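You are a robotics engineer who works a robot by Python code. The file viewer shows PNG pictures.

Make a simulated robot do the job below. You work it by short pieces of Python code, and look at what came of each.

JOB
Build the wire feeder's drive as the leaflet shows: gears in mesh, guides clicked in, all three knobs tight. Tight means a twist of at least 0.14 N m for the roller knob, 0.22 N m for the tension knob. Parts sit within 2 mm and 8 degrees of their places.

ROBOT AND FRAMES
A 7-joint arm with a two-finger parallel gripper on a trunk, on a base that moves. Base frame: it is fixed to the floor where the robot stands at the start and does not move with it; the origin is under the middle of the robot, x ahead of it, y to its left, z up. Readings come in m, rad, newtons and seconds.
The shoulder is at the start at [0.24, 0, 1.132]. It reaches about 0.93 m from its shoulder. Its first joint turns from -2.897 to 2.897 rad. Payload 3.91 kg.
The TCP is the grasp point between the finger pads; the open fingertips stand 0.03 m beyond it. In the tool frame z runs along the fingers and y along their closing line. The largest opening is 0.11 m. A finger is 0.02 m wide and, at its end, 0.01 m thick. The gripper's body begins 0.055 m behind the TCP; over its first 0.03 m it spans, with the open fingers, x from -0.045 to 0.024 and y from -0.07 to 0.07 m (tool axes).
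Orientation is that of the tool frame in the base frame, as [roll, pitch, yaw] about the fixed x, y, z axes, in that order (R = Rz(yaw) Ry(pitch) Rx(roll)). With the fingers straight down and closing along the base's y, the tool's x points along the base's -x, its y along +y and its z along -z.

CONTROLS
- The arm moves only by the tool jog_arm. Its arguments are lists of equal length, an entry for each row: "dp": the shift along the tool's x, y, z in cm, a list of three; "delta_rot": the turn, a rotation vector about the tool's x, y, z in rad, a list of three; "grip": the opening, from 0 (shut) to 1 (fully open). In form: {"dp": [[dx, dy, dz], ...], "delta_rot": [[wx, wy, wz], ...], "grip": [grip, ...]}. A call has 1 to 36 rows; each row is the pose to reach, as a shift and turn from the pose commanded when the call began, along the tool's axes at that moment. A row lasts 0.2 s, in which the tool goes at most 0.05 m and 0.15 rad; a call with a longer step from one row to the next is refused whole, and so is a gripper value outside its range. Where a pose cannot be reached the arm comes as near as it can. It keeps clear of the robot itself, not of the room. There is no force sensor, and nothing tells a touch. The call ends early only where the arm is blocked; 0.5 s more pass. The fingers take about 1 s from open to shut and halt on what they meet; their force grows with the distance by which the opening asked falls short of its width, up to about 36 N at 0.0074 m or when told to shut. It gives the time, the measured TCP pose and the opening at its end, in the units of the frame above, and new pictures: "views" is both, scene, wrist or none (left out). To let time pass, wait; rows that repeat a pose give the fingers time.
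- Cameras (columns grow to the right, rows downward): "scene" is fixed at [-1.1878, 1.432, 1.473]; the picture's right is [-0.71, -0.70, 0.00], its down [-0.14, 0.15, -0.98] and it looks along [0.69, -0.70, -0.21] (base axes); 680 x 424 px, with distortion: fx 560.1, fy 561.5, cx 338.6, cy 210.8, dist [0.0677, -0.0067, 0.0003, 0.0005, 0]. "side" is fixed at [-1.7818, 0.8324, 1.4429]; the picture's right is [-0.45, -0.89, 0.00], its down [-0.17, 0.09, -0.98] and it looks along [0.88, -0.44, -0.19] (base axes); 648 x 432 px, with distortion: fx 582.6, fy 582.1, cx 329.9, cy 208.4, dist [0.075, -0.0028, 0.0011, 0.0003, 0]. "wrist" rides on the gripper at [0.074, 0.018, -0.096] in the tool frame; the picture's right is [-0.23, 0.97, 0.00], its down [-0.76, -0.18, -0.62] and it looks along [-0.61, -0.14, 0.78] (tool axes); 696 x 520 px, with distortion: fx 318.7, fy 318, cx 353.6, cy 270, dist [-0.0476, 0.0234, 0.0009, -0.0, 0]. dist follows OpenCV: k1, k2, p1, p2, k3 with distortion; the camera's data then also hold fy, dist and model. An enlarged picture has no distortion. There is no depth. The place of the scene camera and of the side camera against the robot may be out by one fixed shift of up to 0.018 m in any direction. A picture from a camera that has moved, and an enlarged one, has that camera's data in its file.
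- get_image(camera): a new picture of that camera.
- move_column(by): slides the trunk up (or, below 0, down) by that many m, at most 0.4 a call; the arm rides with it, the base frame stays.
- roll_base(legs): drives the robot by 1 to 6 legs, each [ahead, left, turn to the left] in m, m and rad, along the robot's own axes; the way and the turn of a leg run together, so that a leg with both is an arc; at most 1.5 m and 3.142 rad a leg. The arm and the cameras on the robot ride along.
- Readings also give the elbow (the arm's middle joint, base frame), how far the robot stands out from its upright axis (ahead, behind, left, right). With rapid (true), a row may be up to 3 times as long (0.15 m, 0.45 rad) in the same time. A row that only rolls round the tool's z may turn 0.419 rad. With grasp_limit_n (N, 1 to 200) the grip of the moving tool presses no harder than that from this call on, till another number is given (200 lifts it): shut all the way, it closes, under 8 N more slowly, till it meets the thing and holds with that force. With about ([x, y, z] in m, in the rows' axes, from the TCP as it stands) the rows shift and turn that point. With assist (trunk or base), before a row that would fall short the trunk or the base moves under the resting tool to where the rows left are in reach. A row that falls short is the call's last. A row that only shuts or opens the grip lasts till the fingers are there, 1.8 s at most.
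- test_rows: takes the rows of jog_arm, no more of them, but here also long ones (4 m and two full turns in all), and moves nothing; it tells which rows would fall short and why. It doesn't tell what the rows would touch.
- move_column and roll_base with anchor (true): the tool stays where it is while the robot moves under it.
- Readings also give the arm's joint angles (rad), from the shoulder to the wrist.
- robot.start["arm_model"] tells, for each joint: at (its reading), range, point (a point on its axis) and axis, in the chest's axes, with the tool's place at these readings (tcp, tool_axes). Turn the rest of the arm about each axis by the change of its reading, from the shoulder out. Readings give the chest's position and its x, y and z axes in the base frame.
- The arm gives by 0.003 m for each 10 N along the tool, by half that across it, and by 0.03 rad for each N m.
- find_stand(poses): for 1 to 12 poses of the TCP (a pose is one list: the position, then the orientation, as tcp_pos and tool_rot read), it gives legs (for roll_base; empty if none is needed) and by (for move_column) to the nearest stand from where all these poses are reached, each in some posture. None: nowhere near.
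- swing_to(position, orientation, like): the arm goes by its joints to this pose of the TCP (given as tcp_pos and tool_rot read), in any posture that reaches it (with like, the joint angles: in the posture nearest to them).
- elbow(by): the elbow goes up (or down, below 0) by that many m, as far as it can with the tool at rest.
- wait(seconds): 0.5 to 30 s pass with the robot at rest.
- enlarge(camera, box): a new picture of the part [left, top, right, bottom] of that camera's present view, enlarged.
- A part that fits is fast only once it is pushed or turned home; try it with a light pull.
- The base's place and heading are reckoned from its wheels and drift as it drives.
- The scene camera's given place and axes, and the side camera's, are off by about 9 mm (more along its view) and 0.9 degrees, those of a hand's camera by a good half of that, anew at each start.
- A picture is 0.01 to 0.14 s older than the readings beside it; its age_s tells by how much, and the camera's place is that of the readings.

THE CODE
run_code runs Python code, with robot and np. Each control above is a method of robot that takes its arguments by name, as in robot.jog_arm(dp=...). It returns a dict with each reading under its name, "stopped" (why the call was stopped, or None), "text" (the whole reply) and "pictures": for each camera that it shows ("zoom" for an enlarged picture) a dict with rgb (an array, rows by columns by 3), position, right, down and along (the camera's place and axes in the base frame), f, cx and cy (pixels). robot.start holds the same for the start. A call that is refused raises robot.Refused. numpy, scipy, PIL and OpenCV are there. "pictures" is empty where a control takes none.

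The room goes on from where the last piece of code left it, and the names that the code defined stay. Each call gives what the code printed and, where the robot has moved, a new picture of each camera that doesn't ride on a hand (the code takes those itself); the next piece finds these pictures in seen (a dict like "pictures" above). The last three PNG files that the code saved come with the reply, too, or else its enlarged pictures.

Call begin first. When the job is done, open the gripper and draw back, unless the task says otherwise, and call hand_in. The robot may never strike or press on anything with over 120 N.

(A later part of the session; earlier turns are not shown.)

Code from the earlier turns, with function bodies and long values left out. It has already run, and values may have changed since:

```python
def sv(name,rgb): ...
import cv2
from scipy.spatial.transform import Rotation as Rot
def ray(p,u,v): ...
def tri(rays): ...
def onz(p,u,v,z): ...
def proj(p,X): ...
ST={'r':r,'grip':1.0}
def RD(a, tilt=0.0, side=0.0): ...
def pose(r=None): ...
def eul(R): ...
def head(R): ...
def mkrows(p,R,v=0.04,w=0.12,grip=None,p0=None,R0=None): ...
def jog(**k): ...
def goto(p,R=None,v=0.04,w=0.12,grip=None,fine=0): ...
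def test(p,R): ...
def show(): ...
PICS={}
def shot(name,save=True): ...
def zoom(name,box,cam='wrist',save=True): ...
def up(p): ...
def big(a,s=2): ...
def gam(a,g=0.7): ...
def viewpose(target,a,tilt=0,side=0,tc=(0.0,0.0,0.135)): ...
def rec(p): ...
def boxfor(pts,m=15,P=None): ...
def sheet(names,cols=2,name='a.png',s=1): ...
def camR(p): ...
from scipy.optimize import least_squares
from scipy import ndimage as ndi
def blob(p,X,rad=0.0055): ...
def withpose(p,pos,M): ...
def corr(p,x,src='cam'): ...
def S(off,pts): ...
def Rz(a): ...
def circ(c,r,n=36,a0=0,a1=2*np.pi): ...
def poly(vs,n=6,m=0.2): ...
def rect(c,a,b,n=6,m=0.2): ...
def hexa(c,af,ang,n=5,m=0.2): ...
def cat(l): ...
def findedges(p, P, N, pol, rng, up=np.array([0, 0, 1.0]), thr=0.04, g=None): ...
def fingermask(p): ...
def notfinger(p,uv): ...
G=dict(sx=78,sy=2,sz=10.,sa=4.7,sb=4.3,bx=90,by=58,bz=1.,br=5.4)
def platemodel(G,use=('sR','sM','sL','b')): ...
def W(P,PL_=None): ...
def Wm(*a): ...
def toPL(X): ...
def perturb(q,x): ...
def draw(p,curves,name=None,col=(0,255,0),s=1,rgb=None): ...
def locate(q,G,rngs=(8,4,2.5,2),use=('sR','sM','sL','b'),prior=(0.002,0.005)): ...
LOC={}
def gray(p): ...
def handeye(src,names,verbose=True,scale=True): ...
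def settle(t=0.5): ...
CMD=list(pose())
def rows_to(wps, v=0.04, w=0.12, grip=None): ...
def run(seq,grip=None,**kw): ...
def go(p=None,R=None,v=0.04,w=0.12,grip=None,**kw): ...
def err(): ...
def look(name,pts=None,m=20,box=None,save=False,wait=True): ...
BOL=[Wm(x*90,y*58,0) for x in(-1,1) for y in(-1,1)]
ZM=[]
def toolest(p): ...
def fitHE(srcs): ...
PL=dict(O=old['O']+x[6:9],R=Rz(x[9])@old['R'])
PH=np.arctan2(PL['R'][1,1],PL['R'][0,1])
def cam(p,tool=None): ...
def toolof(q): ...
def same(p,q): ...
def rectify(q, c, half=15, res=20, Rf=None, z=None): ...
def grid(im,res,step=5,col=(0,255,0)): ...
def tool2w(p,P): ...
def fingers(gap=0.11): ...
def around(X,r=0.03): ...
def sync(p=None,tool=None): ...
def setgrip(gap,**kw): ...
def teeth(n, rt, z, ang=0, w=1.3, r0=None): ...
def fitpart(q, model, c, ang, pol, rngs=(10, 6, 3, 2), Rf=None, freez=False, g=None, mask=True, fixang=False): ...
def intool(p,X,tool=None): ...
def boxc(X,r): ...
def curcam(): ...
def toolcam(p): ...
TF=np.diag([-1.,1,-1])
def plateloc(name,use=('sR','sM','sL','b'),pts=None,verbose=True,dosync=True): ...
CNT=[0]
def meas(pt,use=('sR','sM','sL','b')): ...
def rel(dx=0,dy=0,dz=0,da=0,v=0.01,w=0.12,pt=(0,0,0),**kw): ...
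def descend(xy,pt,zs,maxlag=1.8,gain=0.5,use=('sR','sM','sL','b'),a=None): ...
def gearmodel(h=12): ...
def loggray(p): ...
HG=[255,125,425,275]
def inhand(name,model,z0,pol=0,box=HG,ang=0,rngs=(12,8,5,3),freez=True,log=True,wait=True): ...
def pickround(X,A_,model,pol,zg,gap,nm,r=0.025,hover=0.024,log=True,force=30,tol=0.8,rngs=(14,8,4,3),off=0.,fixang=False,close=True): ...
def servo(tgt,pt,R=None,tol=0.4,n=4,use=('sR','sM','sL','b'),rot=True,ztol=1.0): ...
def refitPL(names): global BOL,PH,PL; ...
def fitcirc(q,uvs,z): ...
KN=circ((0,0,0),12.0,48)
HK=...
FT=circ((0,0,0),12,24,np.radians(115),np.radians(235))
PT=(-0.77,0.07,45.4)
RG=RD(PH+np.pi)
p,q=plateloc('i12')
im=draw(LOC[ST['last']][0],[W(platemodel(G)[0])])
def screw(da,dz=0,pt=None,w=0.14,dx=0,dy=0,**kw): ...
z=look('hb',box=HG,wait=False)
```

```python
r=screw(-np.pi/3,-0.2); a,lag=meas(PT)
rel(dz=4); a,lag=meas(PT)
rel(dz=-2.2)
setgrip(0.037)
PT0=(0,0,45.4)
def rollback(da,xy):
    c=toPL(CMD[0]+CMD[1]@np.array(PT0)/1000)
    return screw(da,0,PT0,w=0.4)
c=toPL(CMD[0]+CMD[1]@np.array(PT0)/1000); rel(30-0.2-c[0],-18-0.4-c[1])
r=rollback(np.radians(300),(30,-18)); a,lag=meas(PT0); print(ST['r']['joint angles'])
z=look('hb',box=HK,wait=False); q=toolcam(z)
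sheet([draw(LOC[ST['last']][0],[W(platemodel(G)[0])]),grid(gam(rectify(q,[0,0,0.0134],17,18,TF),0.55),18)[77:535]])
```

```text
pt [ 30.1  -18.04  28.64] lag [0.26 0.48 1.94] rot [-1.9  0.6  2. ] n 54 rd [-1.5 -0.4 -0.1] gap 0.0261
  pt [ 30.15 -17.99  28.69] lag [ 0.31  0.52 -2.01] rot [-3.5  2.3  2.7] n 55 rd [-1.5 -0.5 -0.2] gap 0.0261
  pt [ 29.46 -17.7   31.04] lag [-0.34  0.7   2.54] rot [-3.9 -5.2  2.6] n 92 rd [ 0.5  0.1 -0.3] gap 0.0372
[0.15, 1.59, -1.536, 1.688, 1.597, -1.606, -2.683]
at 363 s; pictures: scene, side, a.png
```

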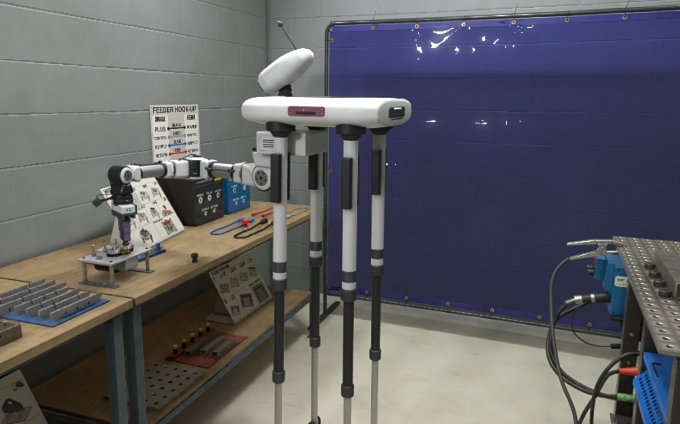

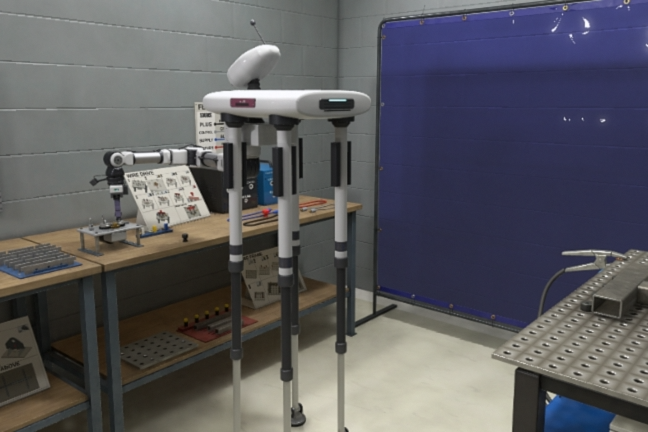

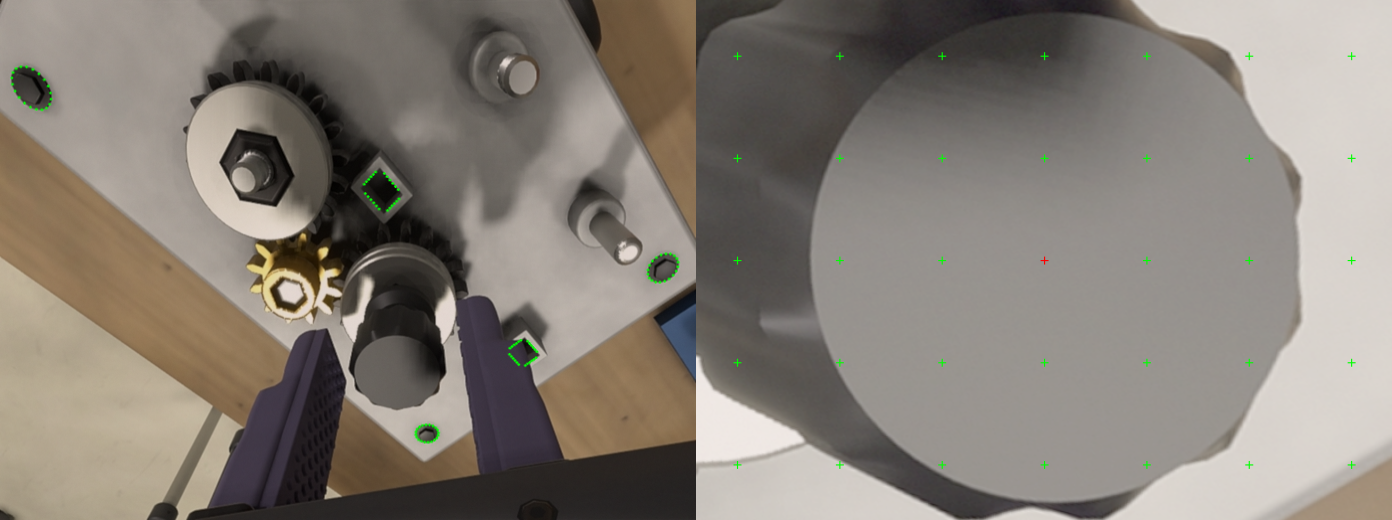

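```python
def blue(p):
    if 'bl' not in p: p['bl']=ndi.gaussian_filter(p['rgb'][...,2].astype(float)/100,0.7)
    return p['bl']
GE=dict(hx=100.,hy=68.,zt=-0.5,zb=-8.)
def outline(g,cp):
    P=[];N=[]
    for ax,sg in ((0,1),(0,-1),(1,1),(1,-1)):
        h=(g['hx'],g['hy']); L=(100,68)[1-ax]-6; z=g['zb'] if cp[ax]*sg>(100,68)[ax] else g['zt']
        for s in np.linspace(-L,L,20 if ax==1 else 14):
            v=[0,0,z]; v[ax]=sg*h[ax]; v[1-ax]=s; n=[0,0,0]; n[ax]=sg; P.append(v);N.append(n)
    return np.array(P)/1000,np.array(N,float)
QQ=[locate(cam(PICS[c]),G,rngs=(12,12,8,6,4,2.5,2),prior=(0.01,0.03))[0] for c in ZM+['k10z','k11z','k13z','k14z']]
ks=list(GE)
for rg in (8,4,2):
    D=[]
    for q in QQ:
        cp=toPL(q['position']);P,N=outline(GE,cp); e,n,ok=findedges(q,W(P),N@PL['R'].T,-1,rg,g=blue(q),thr=0.05); ok&=notfinger(q,e); D.append((q,cp,e,n,ok))
    def f(x):
        g=dict(zip(ks,x)); return np.concatenate([((proj(q,W(outline(g,cp)[0]))-e)*n).sum(1)[ok] for q,cp,e,n,ok in D])
    so=least_squares(f,[GE[k] for k in ks],loss='cauchy',f_scale=max(0.4,rg/5)); GE=dict(zip(ks,so.x)); print(GE,len(so.fun),np.median(np.abs(so.fun)))
sheet([draw(q,[W(outline(GE,toPL(q['position']))[0])]) for q in (QQ[0],QQ[8])])
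```

```text
{'hx': np.float64(102.59382761526946), 'hy': np.float64(69.90060839923964), 'zt': np.float64(1.5737102713548363), 'zb': np.float64(-6.05441954090841)} 541 0.7407194801743539
{'hx': np.float64(104.0580115565268), 'hy': np.float64(70.94763870629679), 'zt': np.float64(-0.19925814210302933), 'zb': np.float64(-3.1658512446218534)} 905 0.5034019771241234
{'hx': np.float64(104.20344271428785), 'hy': np.float64(70.9980700651102), 'zt': np.float64(-0.40848896193916234), 'zb': np.float64(-3.2408932812922924)} 898 0.3832142791445535
at 363 s; pictures: a.png
```

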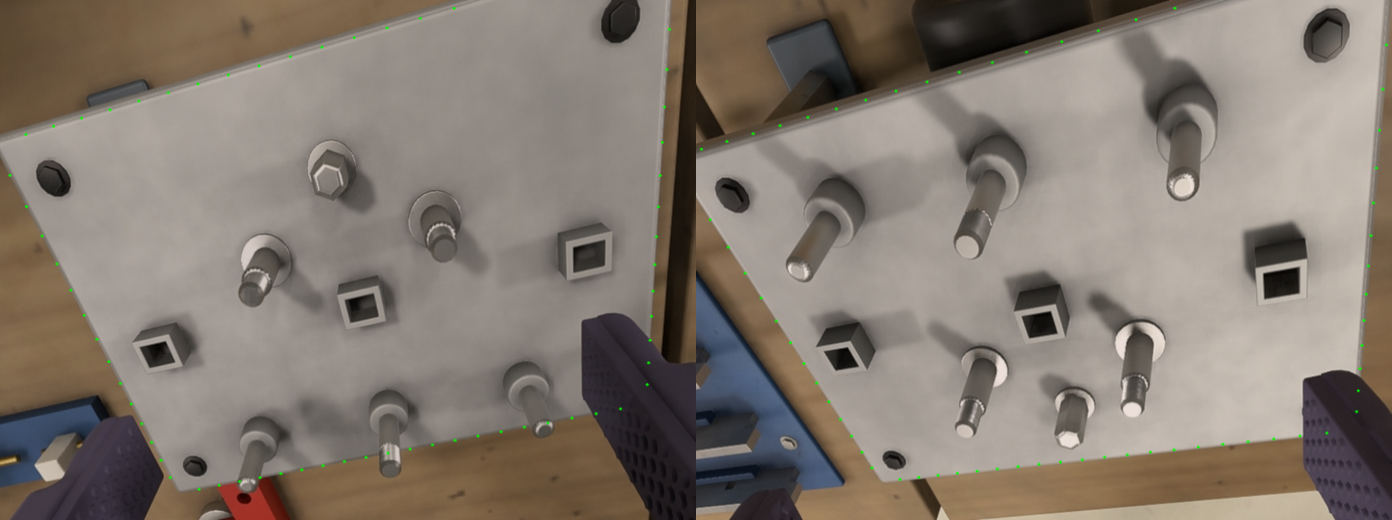

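```python
def plateloc(name,use=('sR','sM','sL','b'),pts=None,verbose=True,dosync=True):
    p=look(name,pts or BOL,20); q,E_,m=locate(cam(p),G,rngs=(10,8,6,4,2.5,2),use=use,prior=(0.0012,0.0016)); LOC[name]=(q,E_)
    t,R=toolof(q); t2,R2=toolest(p); p['tool']=(t,R)
    if verbose: print(name,'tcp in plate',toPL(t).round(2),'rot mrad',(PL['R'].T@Rot.from_matrix(R@RD(PH).T).as_rotvec()*1000).round(1),'n',E_[2].sum(),'med %.2f'%m,'| vs reading',((t2-t)@PL['R']*1000).round(1),(PL['R'].T@Rot.from_matrix(R2@R.T).as_rotvec()*1000).round(1),'| vs cmd',((t-CMD[0])@PL['R']*1000).round(1))
    if dosync: sync(tool=(t,R))
    return p,q
USE=('sR','sM','sL','b')
def regrip(xy,zk,force,R=None):
    global PT
    R=RD(head(CMD[1])) if R is None else R
    ST['fresh']=None
    e=servo(np.array([xy[0],xy[1],zk]),PT0,R,tol=0.6,n=3,use=USE,ztol=1.5)
    setgrip(0,grasp_limit_n=force)
    a,lag=meas(PT0,USE); 
    t,Q=PICS[ST['last']]['tool']; sync(tool=(t,Q)); PT=tuple(Q.T@(Wm(xy[0],xy[1],zk)-t)*1000); print('  PT',np.round(PT,2))
def turn(degs,pitch):
    out=[]
    for d in degs:
        r=screw(-np.radians(d),-pitch*d/360); a,lag=meas(PT,USE); t,Q=PICS[ST['last']]['tool']
        al=(Rot.from_matrix(Q@CMD[1].T).as_rotvec()[2]*1000); out.append((a[2],al))
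        if r['stopped'] or al>14: print('  resistance'); break
    return out
regrip((30,-18),28.5,12)
o=turn([60,90,90,60],1.5); print(o, ST['r']['joint angles'])
z=look('hb',box=HK,wait=False); q=toolcam(z)
sheet([gam(z['rgb']),grid(gam(rectify(q,[0,0,(PT[2]-32)/1000],17,18,TF),0.55),18)[77:535]])
```

```text
pt [ 29.45 -17.8   31.02] err [-0.55  0.2   2.52] rot [-5.1 -1.4  1.5] n 93
  pt [ 29.78 -18.84  25.87] err [-0.22 -0.84 -2.63] rot [-5.1 -1.6  1.2] n 94
  pt [ 29.49 -17.92  28.33] err [-0.51  0.08 -0.17] rot [-4.4 -1.8  1.3] n 92
  pt [ 29.55 -17.83  28.25] lag [ 0.06  0.08 -0.08] rot [-0.5  0.4  0. ] n 108 rd [0.3 0.4 0.8] gap 0.0264
  PT [-0.48  0.08 45.15]
  pt [ 29.94 -17.91  28.19] lag [-0.06  0.09 -0.06] rot [ 5.5  2.9 -1. ] n 132 rd [0.8 0.1 0.8] gap 0.0264
  pt [ 29.98 -17.84  27.54] lag [-0.02  0.16 -0.34] rot [ 3.4  6.4 -2.2] n 67 rd [-0.2  0.5  1. ] gap 0.0264
  pt [ 29.98 -18.3   26.66] lag [-0.02 -0.3  -0.84] rot [ 0.4  6.8 -1.4] n 107 rd [ 0.9 -0.1  0.6] gap 0.0264
  pt [ 29.73 -18.1   26.11] lag [-0.27 -0.1  -1.14] rot [ 1.4  7.9 -2.6] n 56 rd [ 0.4 -0.4  0. ] gap 0.0264
[(np.float64(28.194566455750582), np.float64(-1.0097678395825946)), (np.float64(27.53850714014949), np.float64(-2.172398246855546)), (np.float64(26.65968576726008), np.float64(-1.3801811615975954)), (np.float64(26.112316933391668), np.float64(-2.6127184687942195))] [0.154, 1.662, -1.593, 1.696, 1.656, -1.534, 2.559]
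at 380 s; pictures: scene, side, a.png
```

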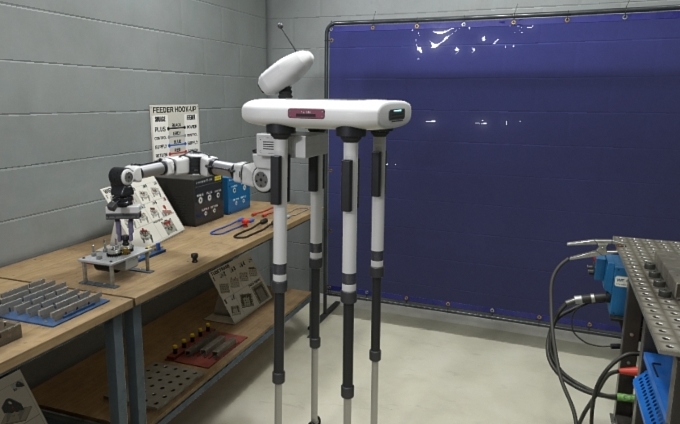

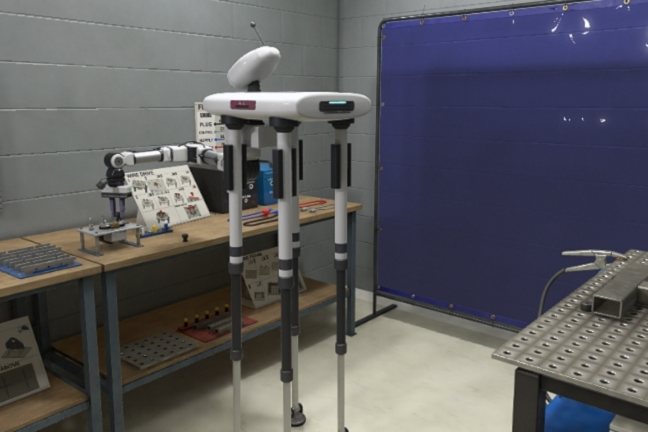

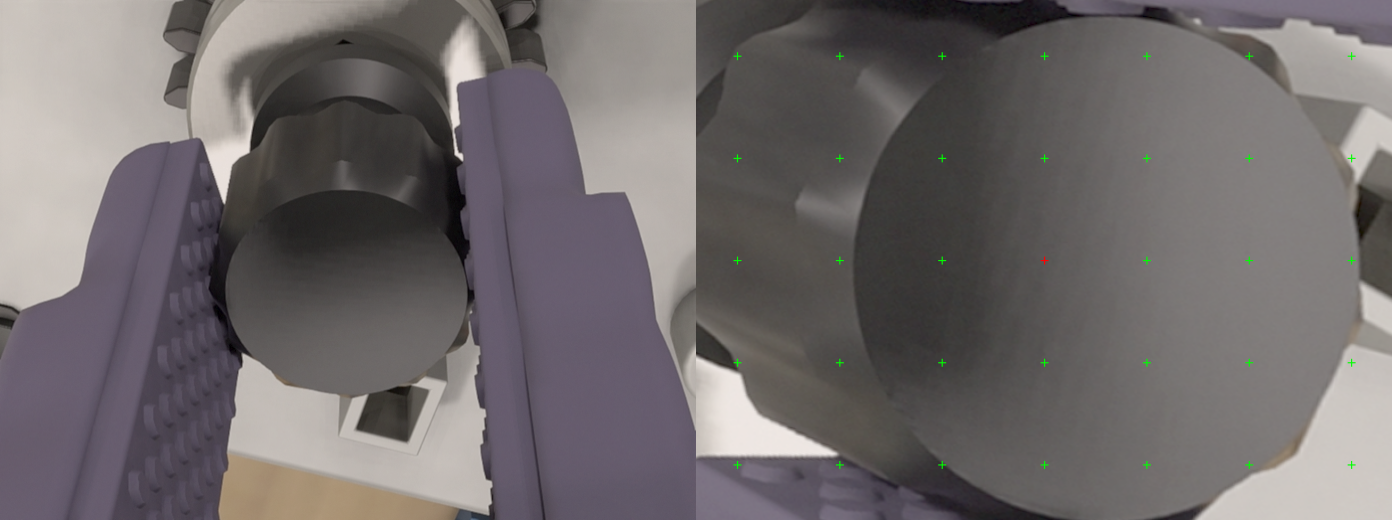

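```python
KP=dict(r=12.,h=34.,rl=14.,dz=2.,box=[280,160,410,290])
def knobz(xy,z0,name=None):
    q0=LOC[ST['last']][0]; CNT[0]+=1; z=same(look('kz%d'%CNT[0],box=KP['box'],wait=False),q0); g=loggray(z); P,N=circ((0,0,0),KP['r'],60); N=N@PL['R'].T
    pts=lambda x:W((P+[xy[0]+x[1],xy[1]+x[2],x[0]+KP['h']])/1000)
    best=None
    for dz in (-1.5,0,1.5):
        x=np.array([z0+dz,0,0.])
        for rg in (10,6,3,2):
            e,n,ok=findedges(z,pts(x),N,0,rg,g=g,thr=0.012); ok&=notfinger(z,e)
            so=least_squares(lambda x:np.r_[((proj(z,pts(x))-e)*n).sum(1)[ok],x[1]*25,x[2]*25],x,loss='cauchy',f_scale=max(0.6,rg/4)); x=so.x
        sc=(np.abs(so.fun[:-2])<1).sum()
        if best is None or sc>best[0]: best=(sc,x)
    sc,x=best; print('  knob bottom z %.2f'%x[0],x[1:].round(2),sc)
    im=gam(rectify(z,Wm(xy[0],xy[1],x[0]+KP['h']-KP['dz']),KP['rl']+4,250/(KP['rl']+4)),0.55)
    n=im.shape[0]; res=250/(KP['rl']+4)
    for a in np.radians(np.arange(0,360,30)): cv2.line(im,(int(n/2+np.cos(a)*(KP['rl']+1)*res),int(n/2-np.sin(a)*(KP['rl']+1)*res)),(int(n/2+np.cos(a)*(KP['rl']+3)*res),int(n/2-np.sin(a)*(KP['rl']+3)*res)),(0,255,0),1)
    return x[0],draw(z,[pts(x)],rgb=gam(z['rgb'],0.6)),im
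zk,i1,j1=knobz((30,-18),27.5)
def release_back(deg,xy,gap=0.037):
    setgrip(gap); return screw(np.radians(deg),0,PT0,w=0.3)
release_back(300,(30,-18))
regrip((30,-18),zk,18)
zk,i2,j2=knobz((30,-18),zk)
o=turn([60,180],1.5); zk,i3,j3=knobz((30,-18),zk-1)
sv('a.png',np.hstack([j1,j2,j3])); sheet([i1,i2,i3],3,'b.png',0.7)
```

```text
knob bottom z 27.82 [0.01 0.11] 44
  pt [ 30.56 -19.09  27.43] err [ 0.56 -1.09 -0.39] rot [-7.3  2.   1.5] n 94
  pt [ 30.35 -17.95  27.56] err [ 0.35  0.05 -0.26] rot [ 4.3 -1.9  0.5] n 92
  pt [ 30.35 -17.99  27.52] lag [-0.   -0.04 -0.04] rot [0.1 0.4 0. ] n 108 rd [ 0.1 -0.1 -0.2] gap 0.0264
  PT [ 0.3  -0.18 45.09]
  knob bottom z 27.52 [0.24 0.02] 37
  pt [ 29.92 -18.    27.43] lag [-0.08 -0.   -0.14] rot [-1.7 -1.6 -4. ] n 132 rd [ 0.5 -0.4 -0.1] gap 0.0264
  pt [ 30.1  -17.99  26.55] lag [ 0.1   0.01 -0.27] rot [-4.9  2.6  1.5] n 107 rd [ 0.2 -0.   0.4] gap 0.0264
  knob bottom z 26.83 [-0.    0.01] 36
at 398 s; pictures: scene, side, a.png, b.png
```

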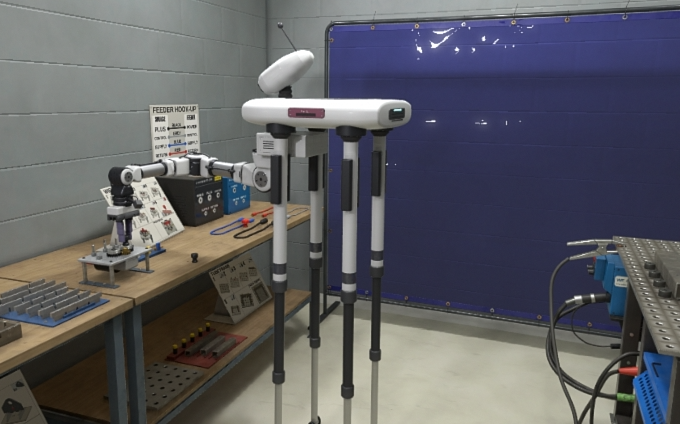

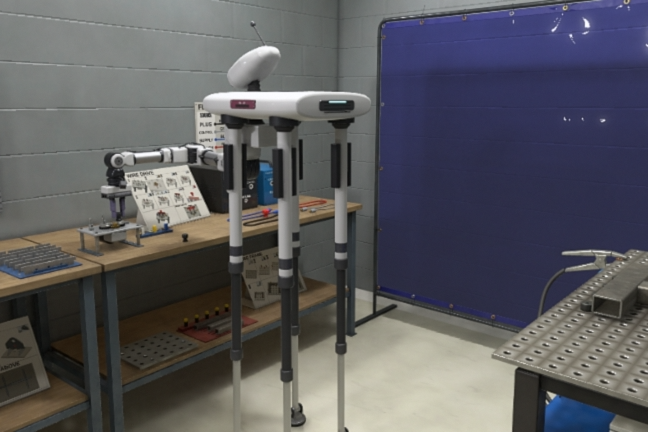

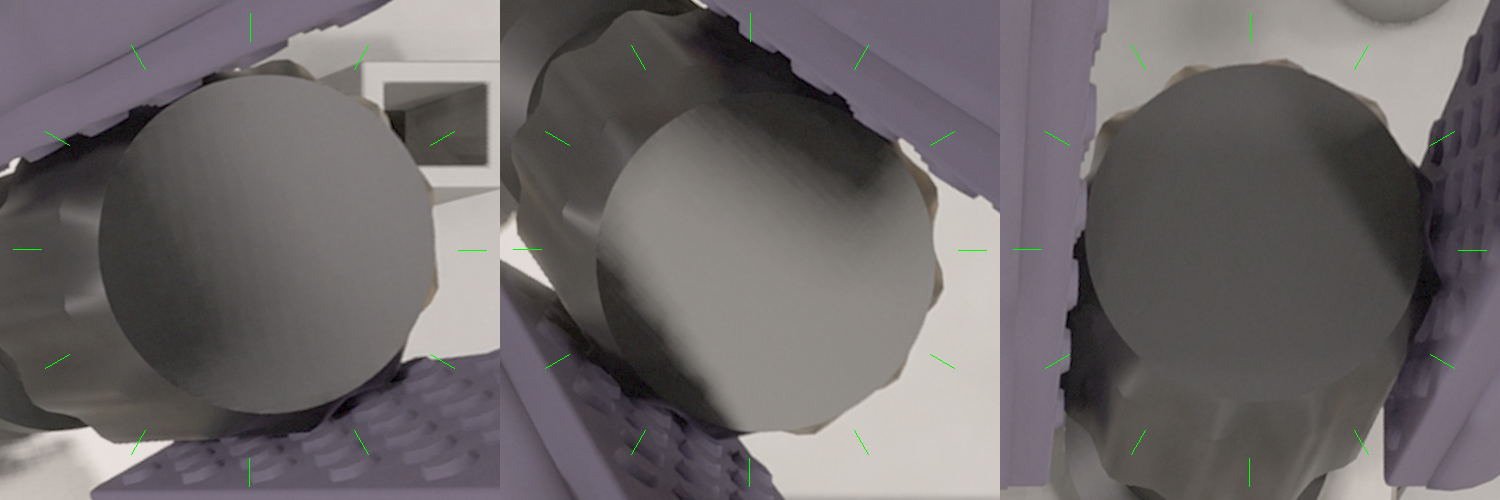

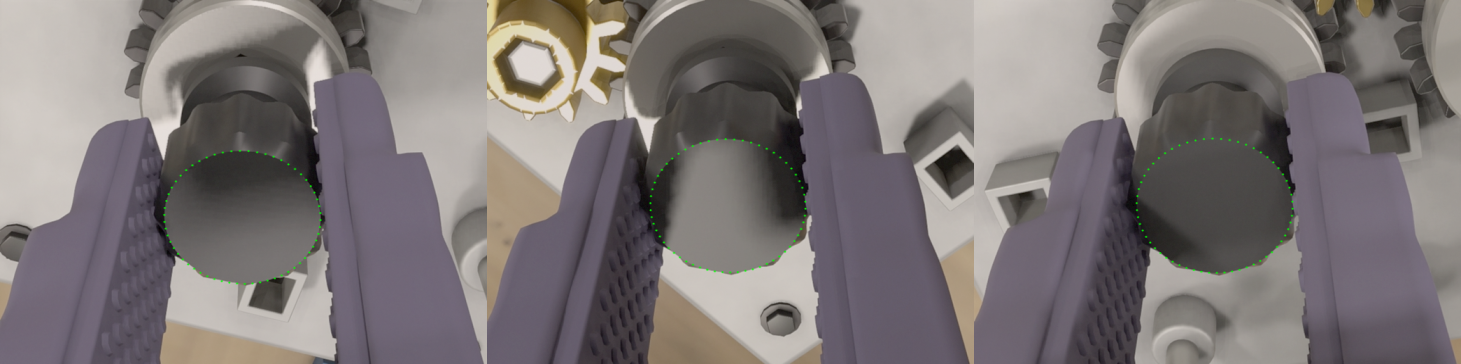

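```python
o=turn([60],1.5); zk-=0.25
release_back(300,(30,-18))
regrip((30,-18),zk,14)
o=turn([60,90,90],1.5); zk,i1,j1=knobz((30,-18),zk-1)
o=turn([60],1.5); zk,i2,j2=knobz((30,-18),zk-0.25); print(ST['r']['joint angles'])
sv('a.png',np.hstack([j1,j2]))
```

```text
pt [ 30.21 -18.03  26.2 ] lag [ 0.21 -0.03 -0.37] rot [-4.5 -2.8 -4.3] n 61 rd [ 0.4 -0.3  0.6] gap 0.0264
  pt [ 29.34 -17.59  25.96] err [-0.66  0.41 -0.62] rot [ 2.8 -2.  -2.6] n 93
  pt [ 29.33 -17.58  27.06] err [-0.67  0.42  0.48] rot [ 3.2 -1.8 -3.3] n 92
  pt [ 29.37 -17.59  26.93] err [-0.63  0.41  0.35] rot [ 2.7 -2.1 -3.2] n 92
  pt [ 30.62 -18.16  25.95] err [ 0.62 -0.16 -0.63] rot [ 2.5 -2.1 -3.3] n 92
  pt [ 30.62 -18.19  25.92] lag [-0.   -0.03 -0.03] rot [0.1 0.3 0.1] n 108 rd [0.3 1.1 0.3] gap 0.0266
  PT [ 0.63 -0.14 44.74]
  pt [ 29.96 -18.04  26.19] lag [-0.04 -0.04 -0.14] rot [-0.9  0.1  1. ] n 132 rd [-0.1  0.9  0.7] gap 0.0266
  pt [ 30.14 -17.94  26.61] lag [0.14 0.06 0.66] rot [-1.3  8.6  1. ] n 66 rd [ 0.6 -0.1 -0.1] gap 0.0266
  pt [ 30.12 -17.74  25.73] lag [0.12 0.26 0.16] rot [ 0.  -0.4  2.4] n 108 rd [-1.   0.1  0. ] gap 0.0256
  knob bottom z 25.92 [-0.09  0.02] 37
  pt [ 30.63 -17.8   25.55] lag [0.63 0.2  0.23] rot [ 0.2 -1.7 10.5] n 61 rd [0.3 0.5 0.1] gap 0.0265
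  knob bottom z 25.82 [0.   0.07] 37
[0.145, 1.497, -1.421, 1.696, 1.513, -1.728, 2.55]
at 423 s; pictures: scene, side, a.png
```

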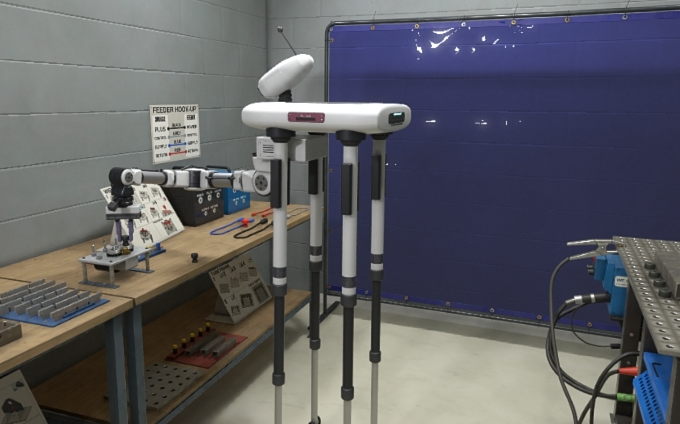

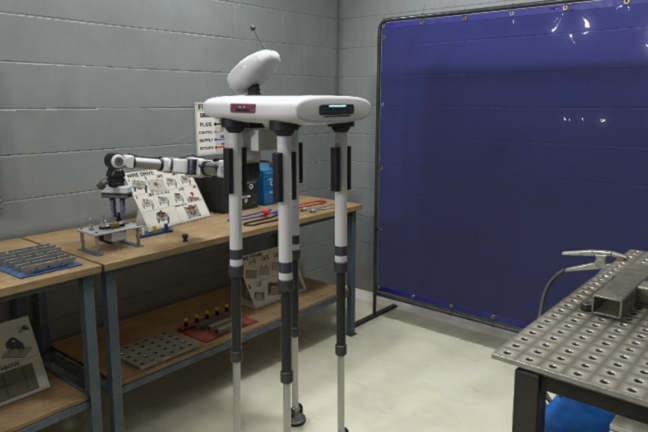

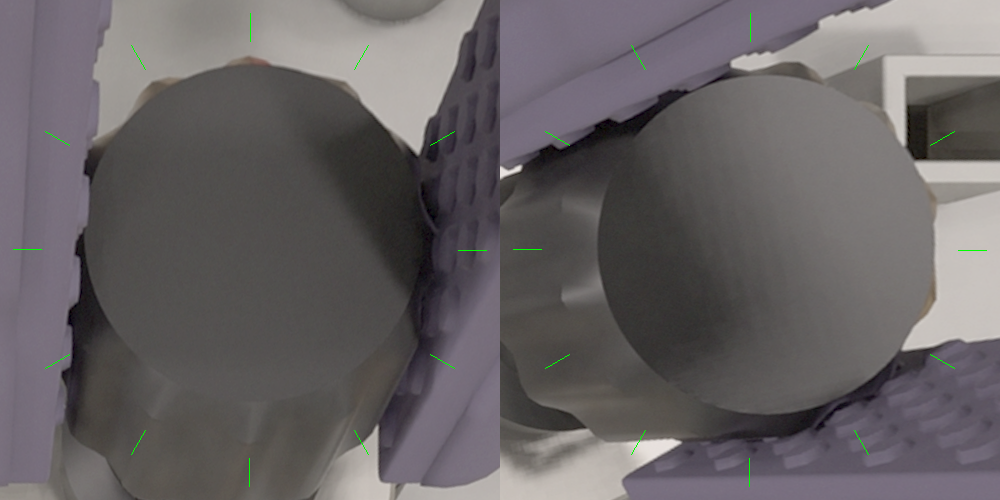

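```python
setgrip(0.04); rel(dz=40,v=0.02); go(CMD[0]+[0,0,0.02],RD(PH),grip=0.8)
p_,R_=viewpose(Wm(30,-18,28),PH,0.8,0,(0,0,0.10)); print(test(p_,R_))
go(p_,R_); p,q=plateloc('sv1'); show()
z=same(look('sv1z',around(Wm(30,-18,35),0.03),5,wait=False),q)
cv=[W(circ((30,-18,zz),r_,40,np.radians(200),np.radians(340))[0]/1000) for zz,r_ in((24,12),(26,12),(24,19.4))]+[W(circ((30,-18,59.85),12,40)[0]/1000)]
sheet([gam(z['rgb']),draw(z,cv,rgb=gam(z['rgb'])),draw(q,[W(platemodel(G)[0])])])
```

```text
every row is in reach
sv1 tcp in plate [ 29.8  -88.91  98.53] rot mrad [796.    4.3   0.5] n 134 med 0.27 | vs reading [ 0.2 -0.8  0.1] [ 1.6 -0.1 -1. ] | vs cmd [-0.2  0.8  0.9]
t 428.8 tcp [0.6691 0.5357 1.0075] head 0.4206 z [ 0.6513  0.2974 -0.6981] gap 0.0876 q [0.044, 1.787, -1.703, 2.227, 0.991, -1.773, 2.138] elbow [0.8063, 0.2519, 1.232] trunk [-0.676, 0.007]
at 429 s; pictures: scene, side, a.png
```

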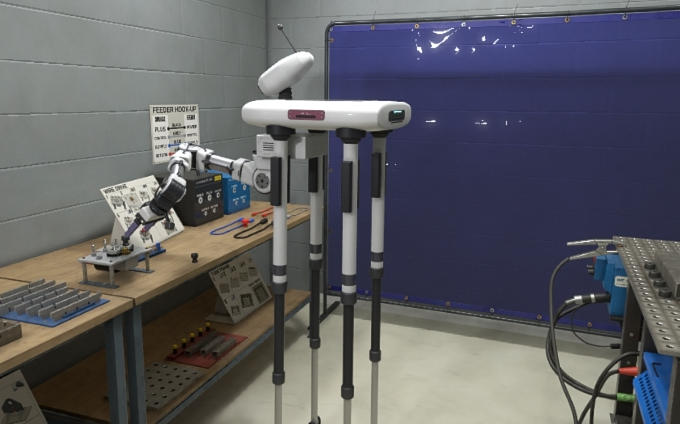

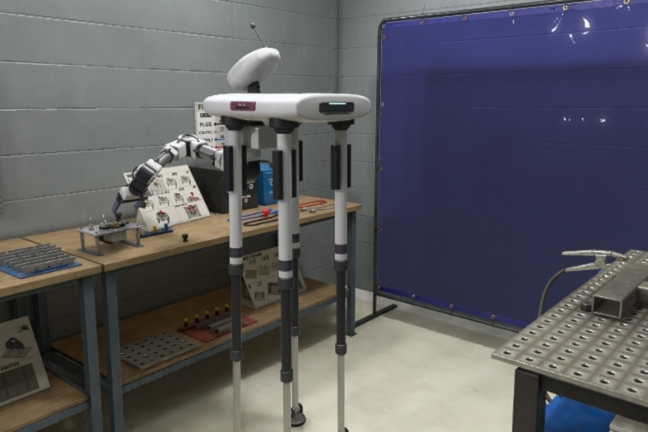

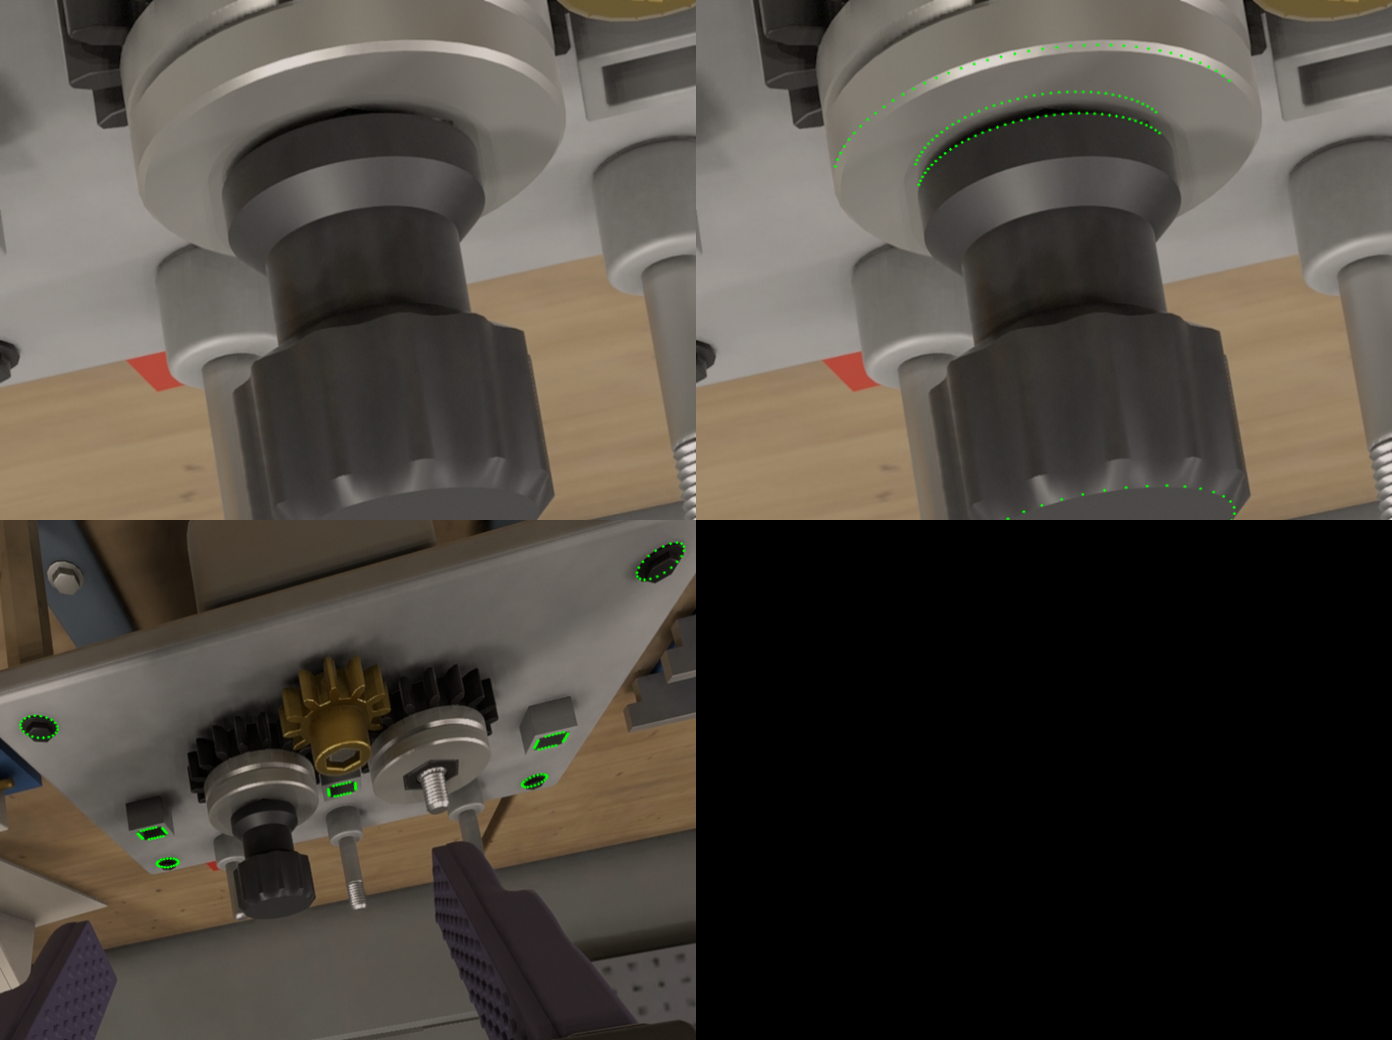

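```python
zL=same(look('sv1L',around(Wm(-30,-18,28),0.018),2,wait=False),q)
cv=[W(circ((-30,-18,zz),r_,24,np.radians(220),np.radians(360))[0]/1000) for zz,r_ in((24,5),(26,5),(30,4),(36,3),(24,19.4),(12,20))]
sheet([gam(zL['rgb']),draw(zL,cv,rgb=gam(zL['rgb']))])
q15=locate(cam(PICS['k15z']),G,rngs=(12,12,8,6,4,2.5,2),prior=(0.01,0.03))[0]
d1=same(PICS['d1'],q15)
cv=[W(circ((-30,-18,zz),r_,30)[0]/1000) for zz,r_ in((2,8),(24,5),(25.5,4),(36,3))]
sv('b.png',draw(d1,cv,s=3)[150:900,350:1050])
```

```text
at 429 s; pictures: a.png, b.png
```

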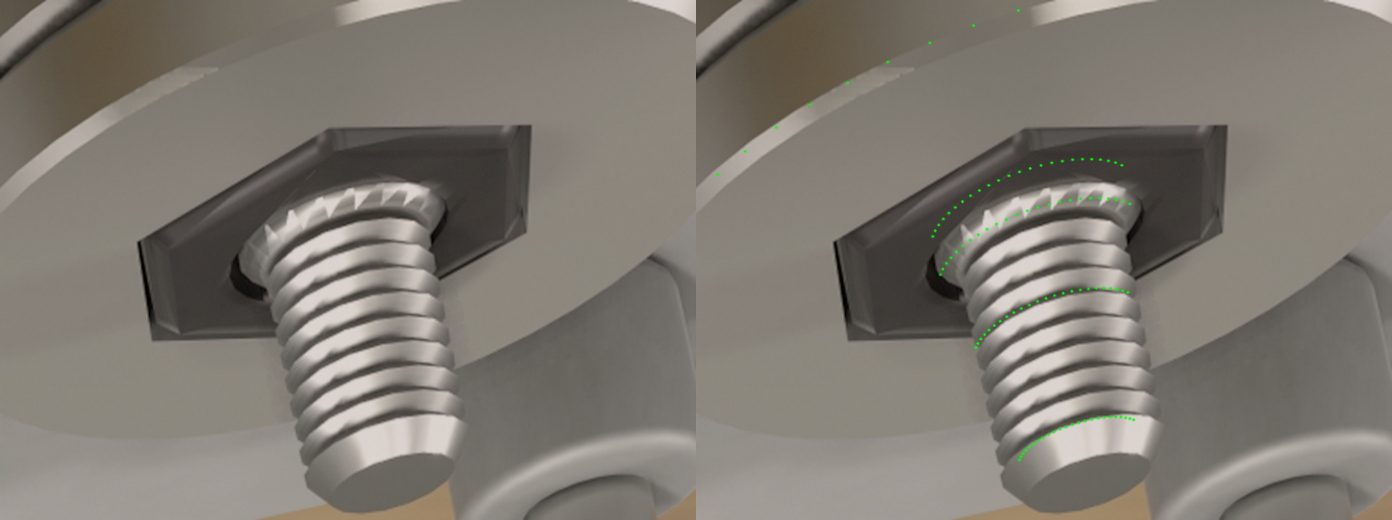

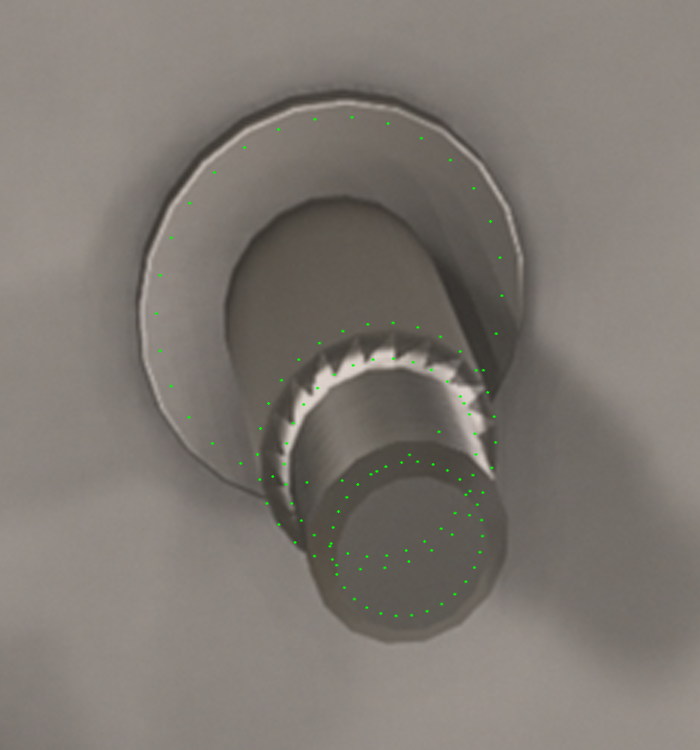

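```python
go(Wm(30,-18,118),RD(PH+np.radians(24)),grip=0.36)
plateloc('t0',verbose=False); go(Wm(30,-18,25.9+45.4),RD(PH+np.radians(24)),v=0.01)
ST['fresh']=None; servo(np.array([30,-18,25.9]),PT0,RD(PH+np.radians(24)),tol=0.6,n=2)
zk,i1,j1=knobz((30,-18),25.9)
PT=PT0
def hd(): return np.degrees(head(PICS[ST['last']]['tool'][1])-PH)
def creep(steps,verbose=True):
    out=[]
    for d in steps:
        r=screw(-np.radians(d),0); CNT[0]+=1; nme='v%d'%CNT[0]; p,q=plateloc(nme,USE,verbose=False,dosync=False); ST['last']=nme
        al=Rot.from_matrix(p['tool'][1]@CMD[1].T).as_rotvec()[2]*1000
        out.append((hd(),al,ST['r']['finger_gap'],ST['r']['joint angles'][6])); print('  step',d,'head %.3f lag %.1f mrad gap %.4f q7 %.3f'%out[-1])
        if r['stopped']: break
    return out
o=creep([3,1,0.5,0.5,0.3,0.3,0.3,0.3,0.5,0.5])
sv('a.png',j1)
```

```text
pt [ 31.33 -17.88  25.55] err [ 1.33  0.12 -0.35] rot [ 3.3 -5.7 -0.3] n 107
  pt [ 30.   -17.29  25.59] err [ 0.    0.71 -0.31] rot [ 2.7 -5.3 -0.2] n 111
  pt [ 30.43 -18.22  26.58] err [ 0.43 -0.22  0.68] rot [ 3.  -4.7 -0.1] n 109
  knob bottom z 25.75 [-0.05  0.  ] 43
  step 3 head 20.763 lag -4.1 mrad gap 0.0399 q7 1.154
  step 1 head 19.754 lag -4.2 mrad gap 0.0399 q7 1.171
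  step 0.5 head 19.254 lag -4.2 mrad gap 0.0399 q7 1.180
  step 0.5 head 18.758 lag -4.1 mrad gap 0.0399 q7 1.189
  step 0.3 head 18.755 lag 1.1 mrad gap 0.0399 q7 1.189
  step 0.3 head 18.249 lag -2.5 mrad gap 0.0399 q7 1.197
  step 0.3 head 17.754 lag -5.9 mrad gap 0.0399 q7 1.206
  step 0.3 head 17.750 lag -0.8 mrad gap 0.0399 q7 1.206
  step 0.5 head 17.046 lag -4.3 mrad gap 0.0399 q7 1.220
  step 0.5 head 16.537 lag -4.5 mrad gap 0.0399 q7 1.229
at 445 s; pictures: scene, side, a.png
```

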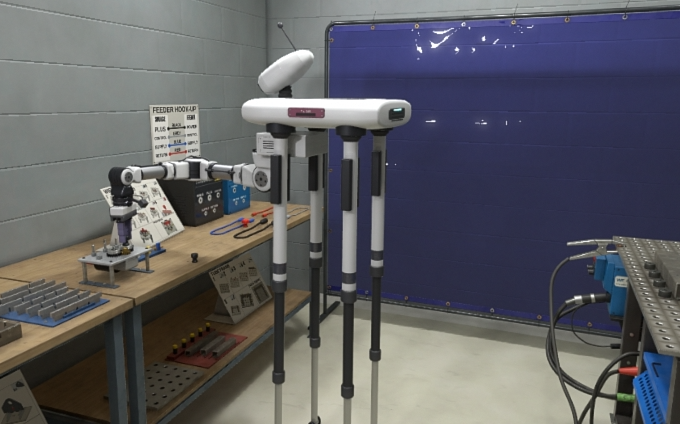

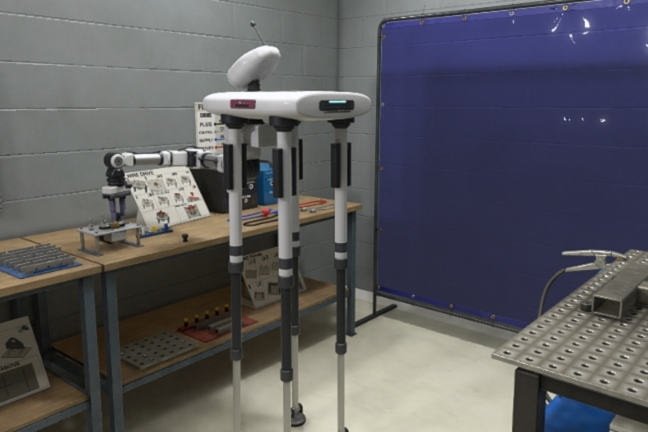

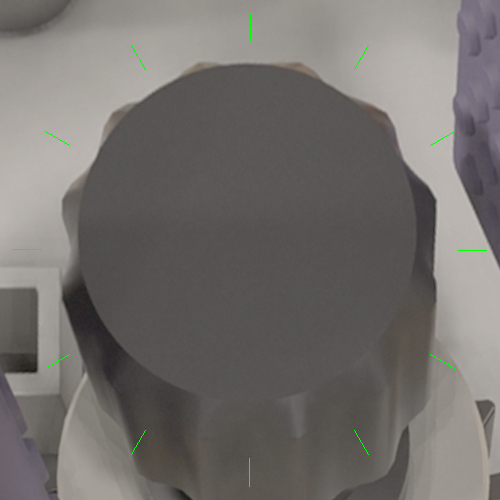

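```python
o=creep([1.4]); 
setgrip(0,grasp_limit_n=20); a,lag=meas(PT,USE)
for i in range(8):
    o=creep([0.6])
    if o[0][1]>4.5: break
zk,i1,j2=knobz((30,-18),25.9)
sv('a.png',np.hstack([j1,j2]))
```

```text
step 1.4 head 15.294 lag -1.8 mrad gap 0.0399 q7 1.250
  pt [ 30.39 -18.55  26.34] lag [-0.04 -0.33 -0.24] rot [ 0.1 -1.3 -1.9] n 94 rd [ 0.4 -0.1 -0.2] gap 0.026
  step 0.6 head 15.082 lag 5.0 mrad gap 0.0260 q7 1.253
  knob bottom z 25.82 [-0.11  0.  ] 38
at 449 s; pictures: scene, side, a.png
```

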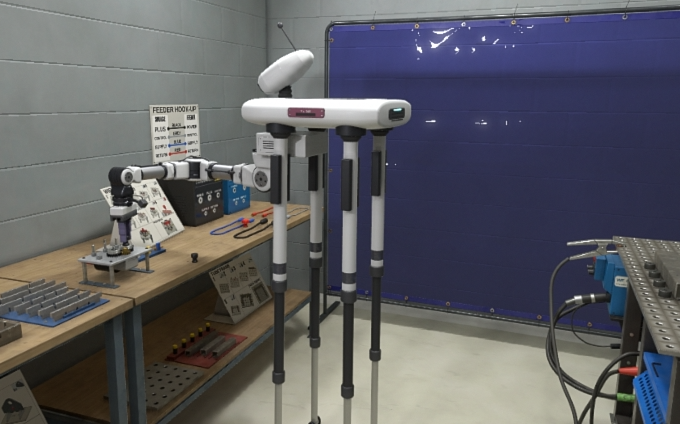

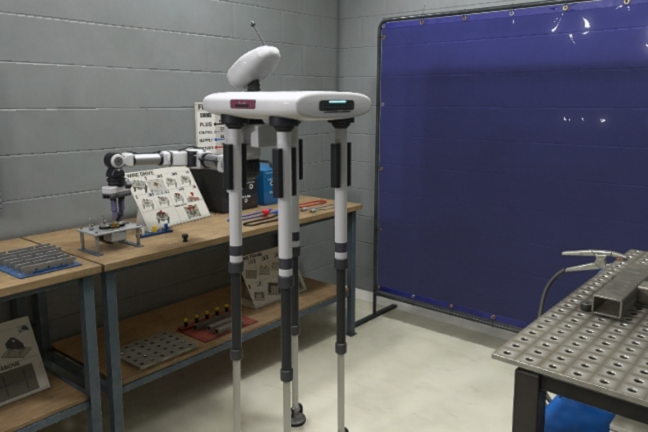

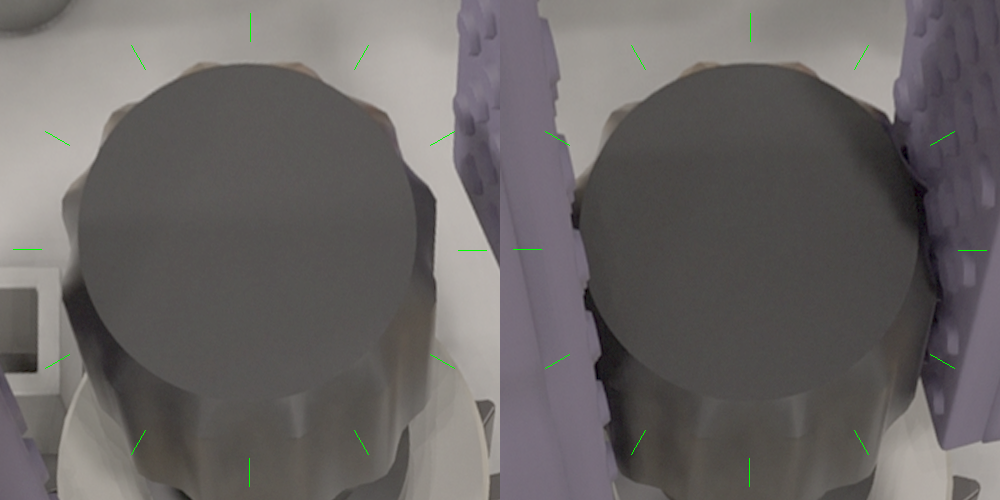

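```python
for i in range(5):
    o=creep([0.5])
    if o[0][1]>12: break
zk,i1,j3=knobz((30,-18),25.9)
sv('a.png',np.hstack([j2,j3]))
```

```text
step 0.5 head 14.482 lag 3.3 mrad gap 0.0260 q7 1.262
  step 0.5 head 13.932 lag 2.4 mrad gap 0.0260 q7 1.271
  step 0.5 head 13.430 lag 2.4 mrad gap 0.0260 q7 1.279
  step 0.5 head 12.899 lag 1.8 mrad gap 0.0261 q7 1.288
  step 0.5 head 12.872 lag 10.1 mrad gap 0.0261 q7 1.288
  knob bottom z 25.62 [ 0.03 -0.  ] 39
at 453 s; pictures: scene, side, a.png
```

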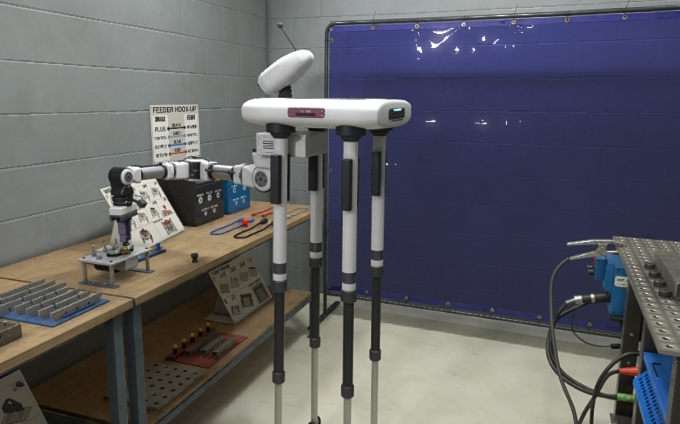

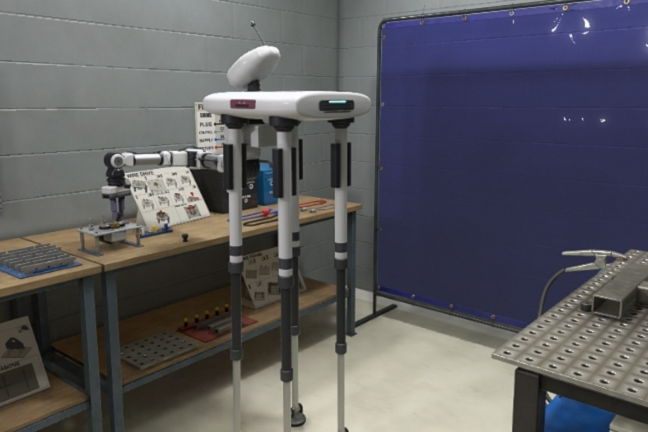

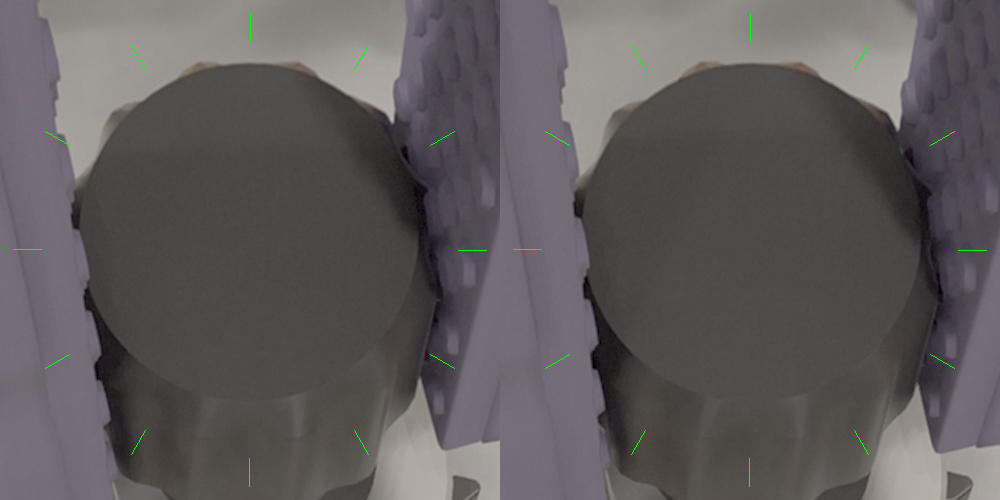

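```python
setgrip(0,grasp_limit_n=28)
for d in [1,2,2,3,3,4]:
    o=creep([d])
    if o[0][1]>11: break
zk,i1,j4=knobz((30,-18),25.9)
sv('a.png',np.hstack([j3,j4]))
```

```text
step 1 head 11.999 lag 12.3 mrad gap 0.0253 q7 1.306
  knob bottom z 25.58 [-0.09 -0.01] 36
at 455 s; pictures: scene, side, a.png
```

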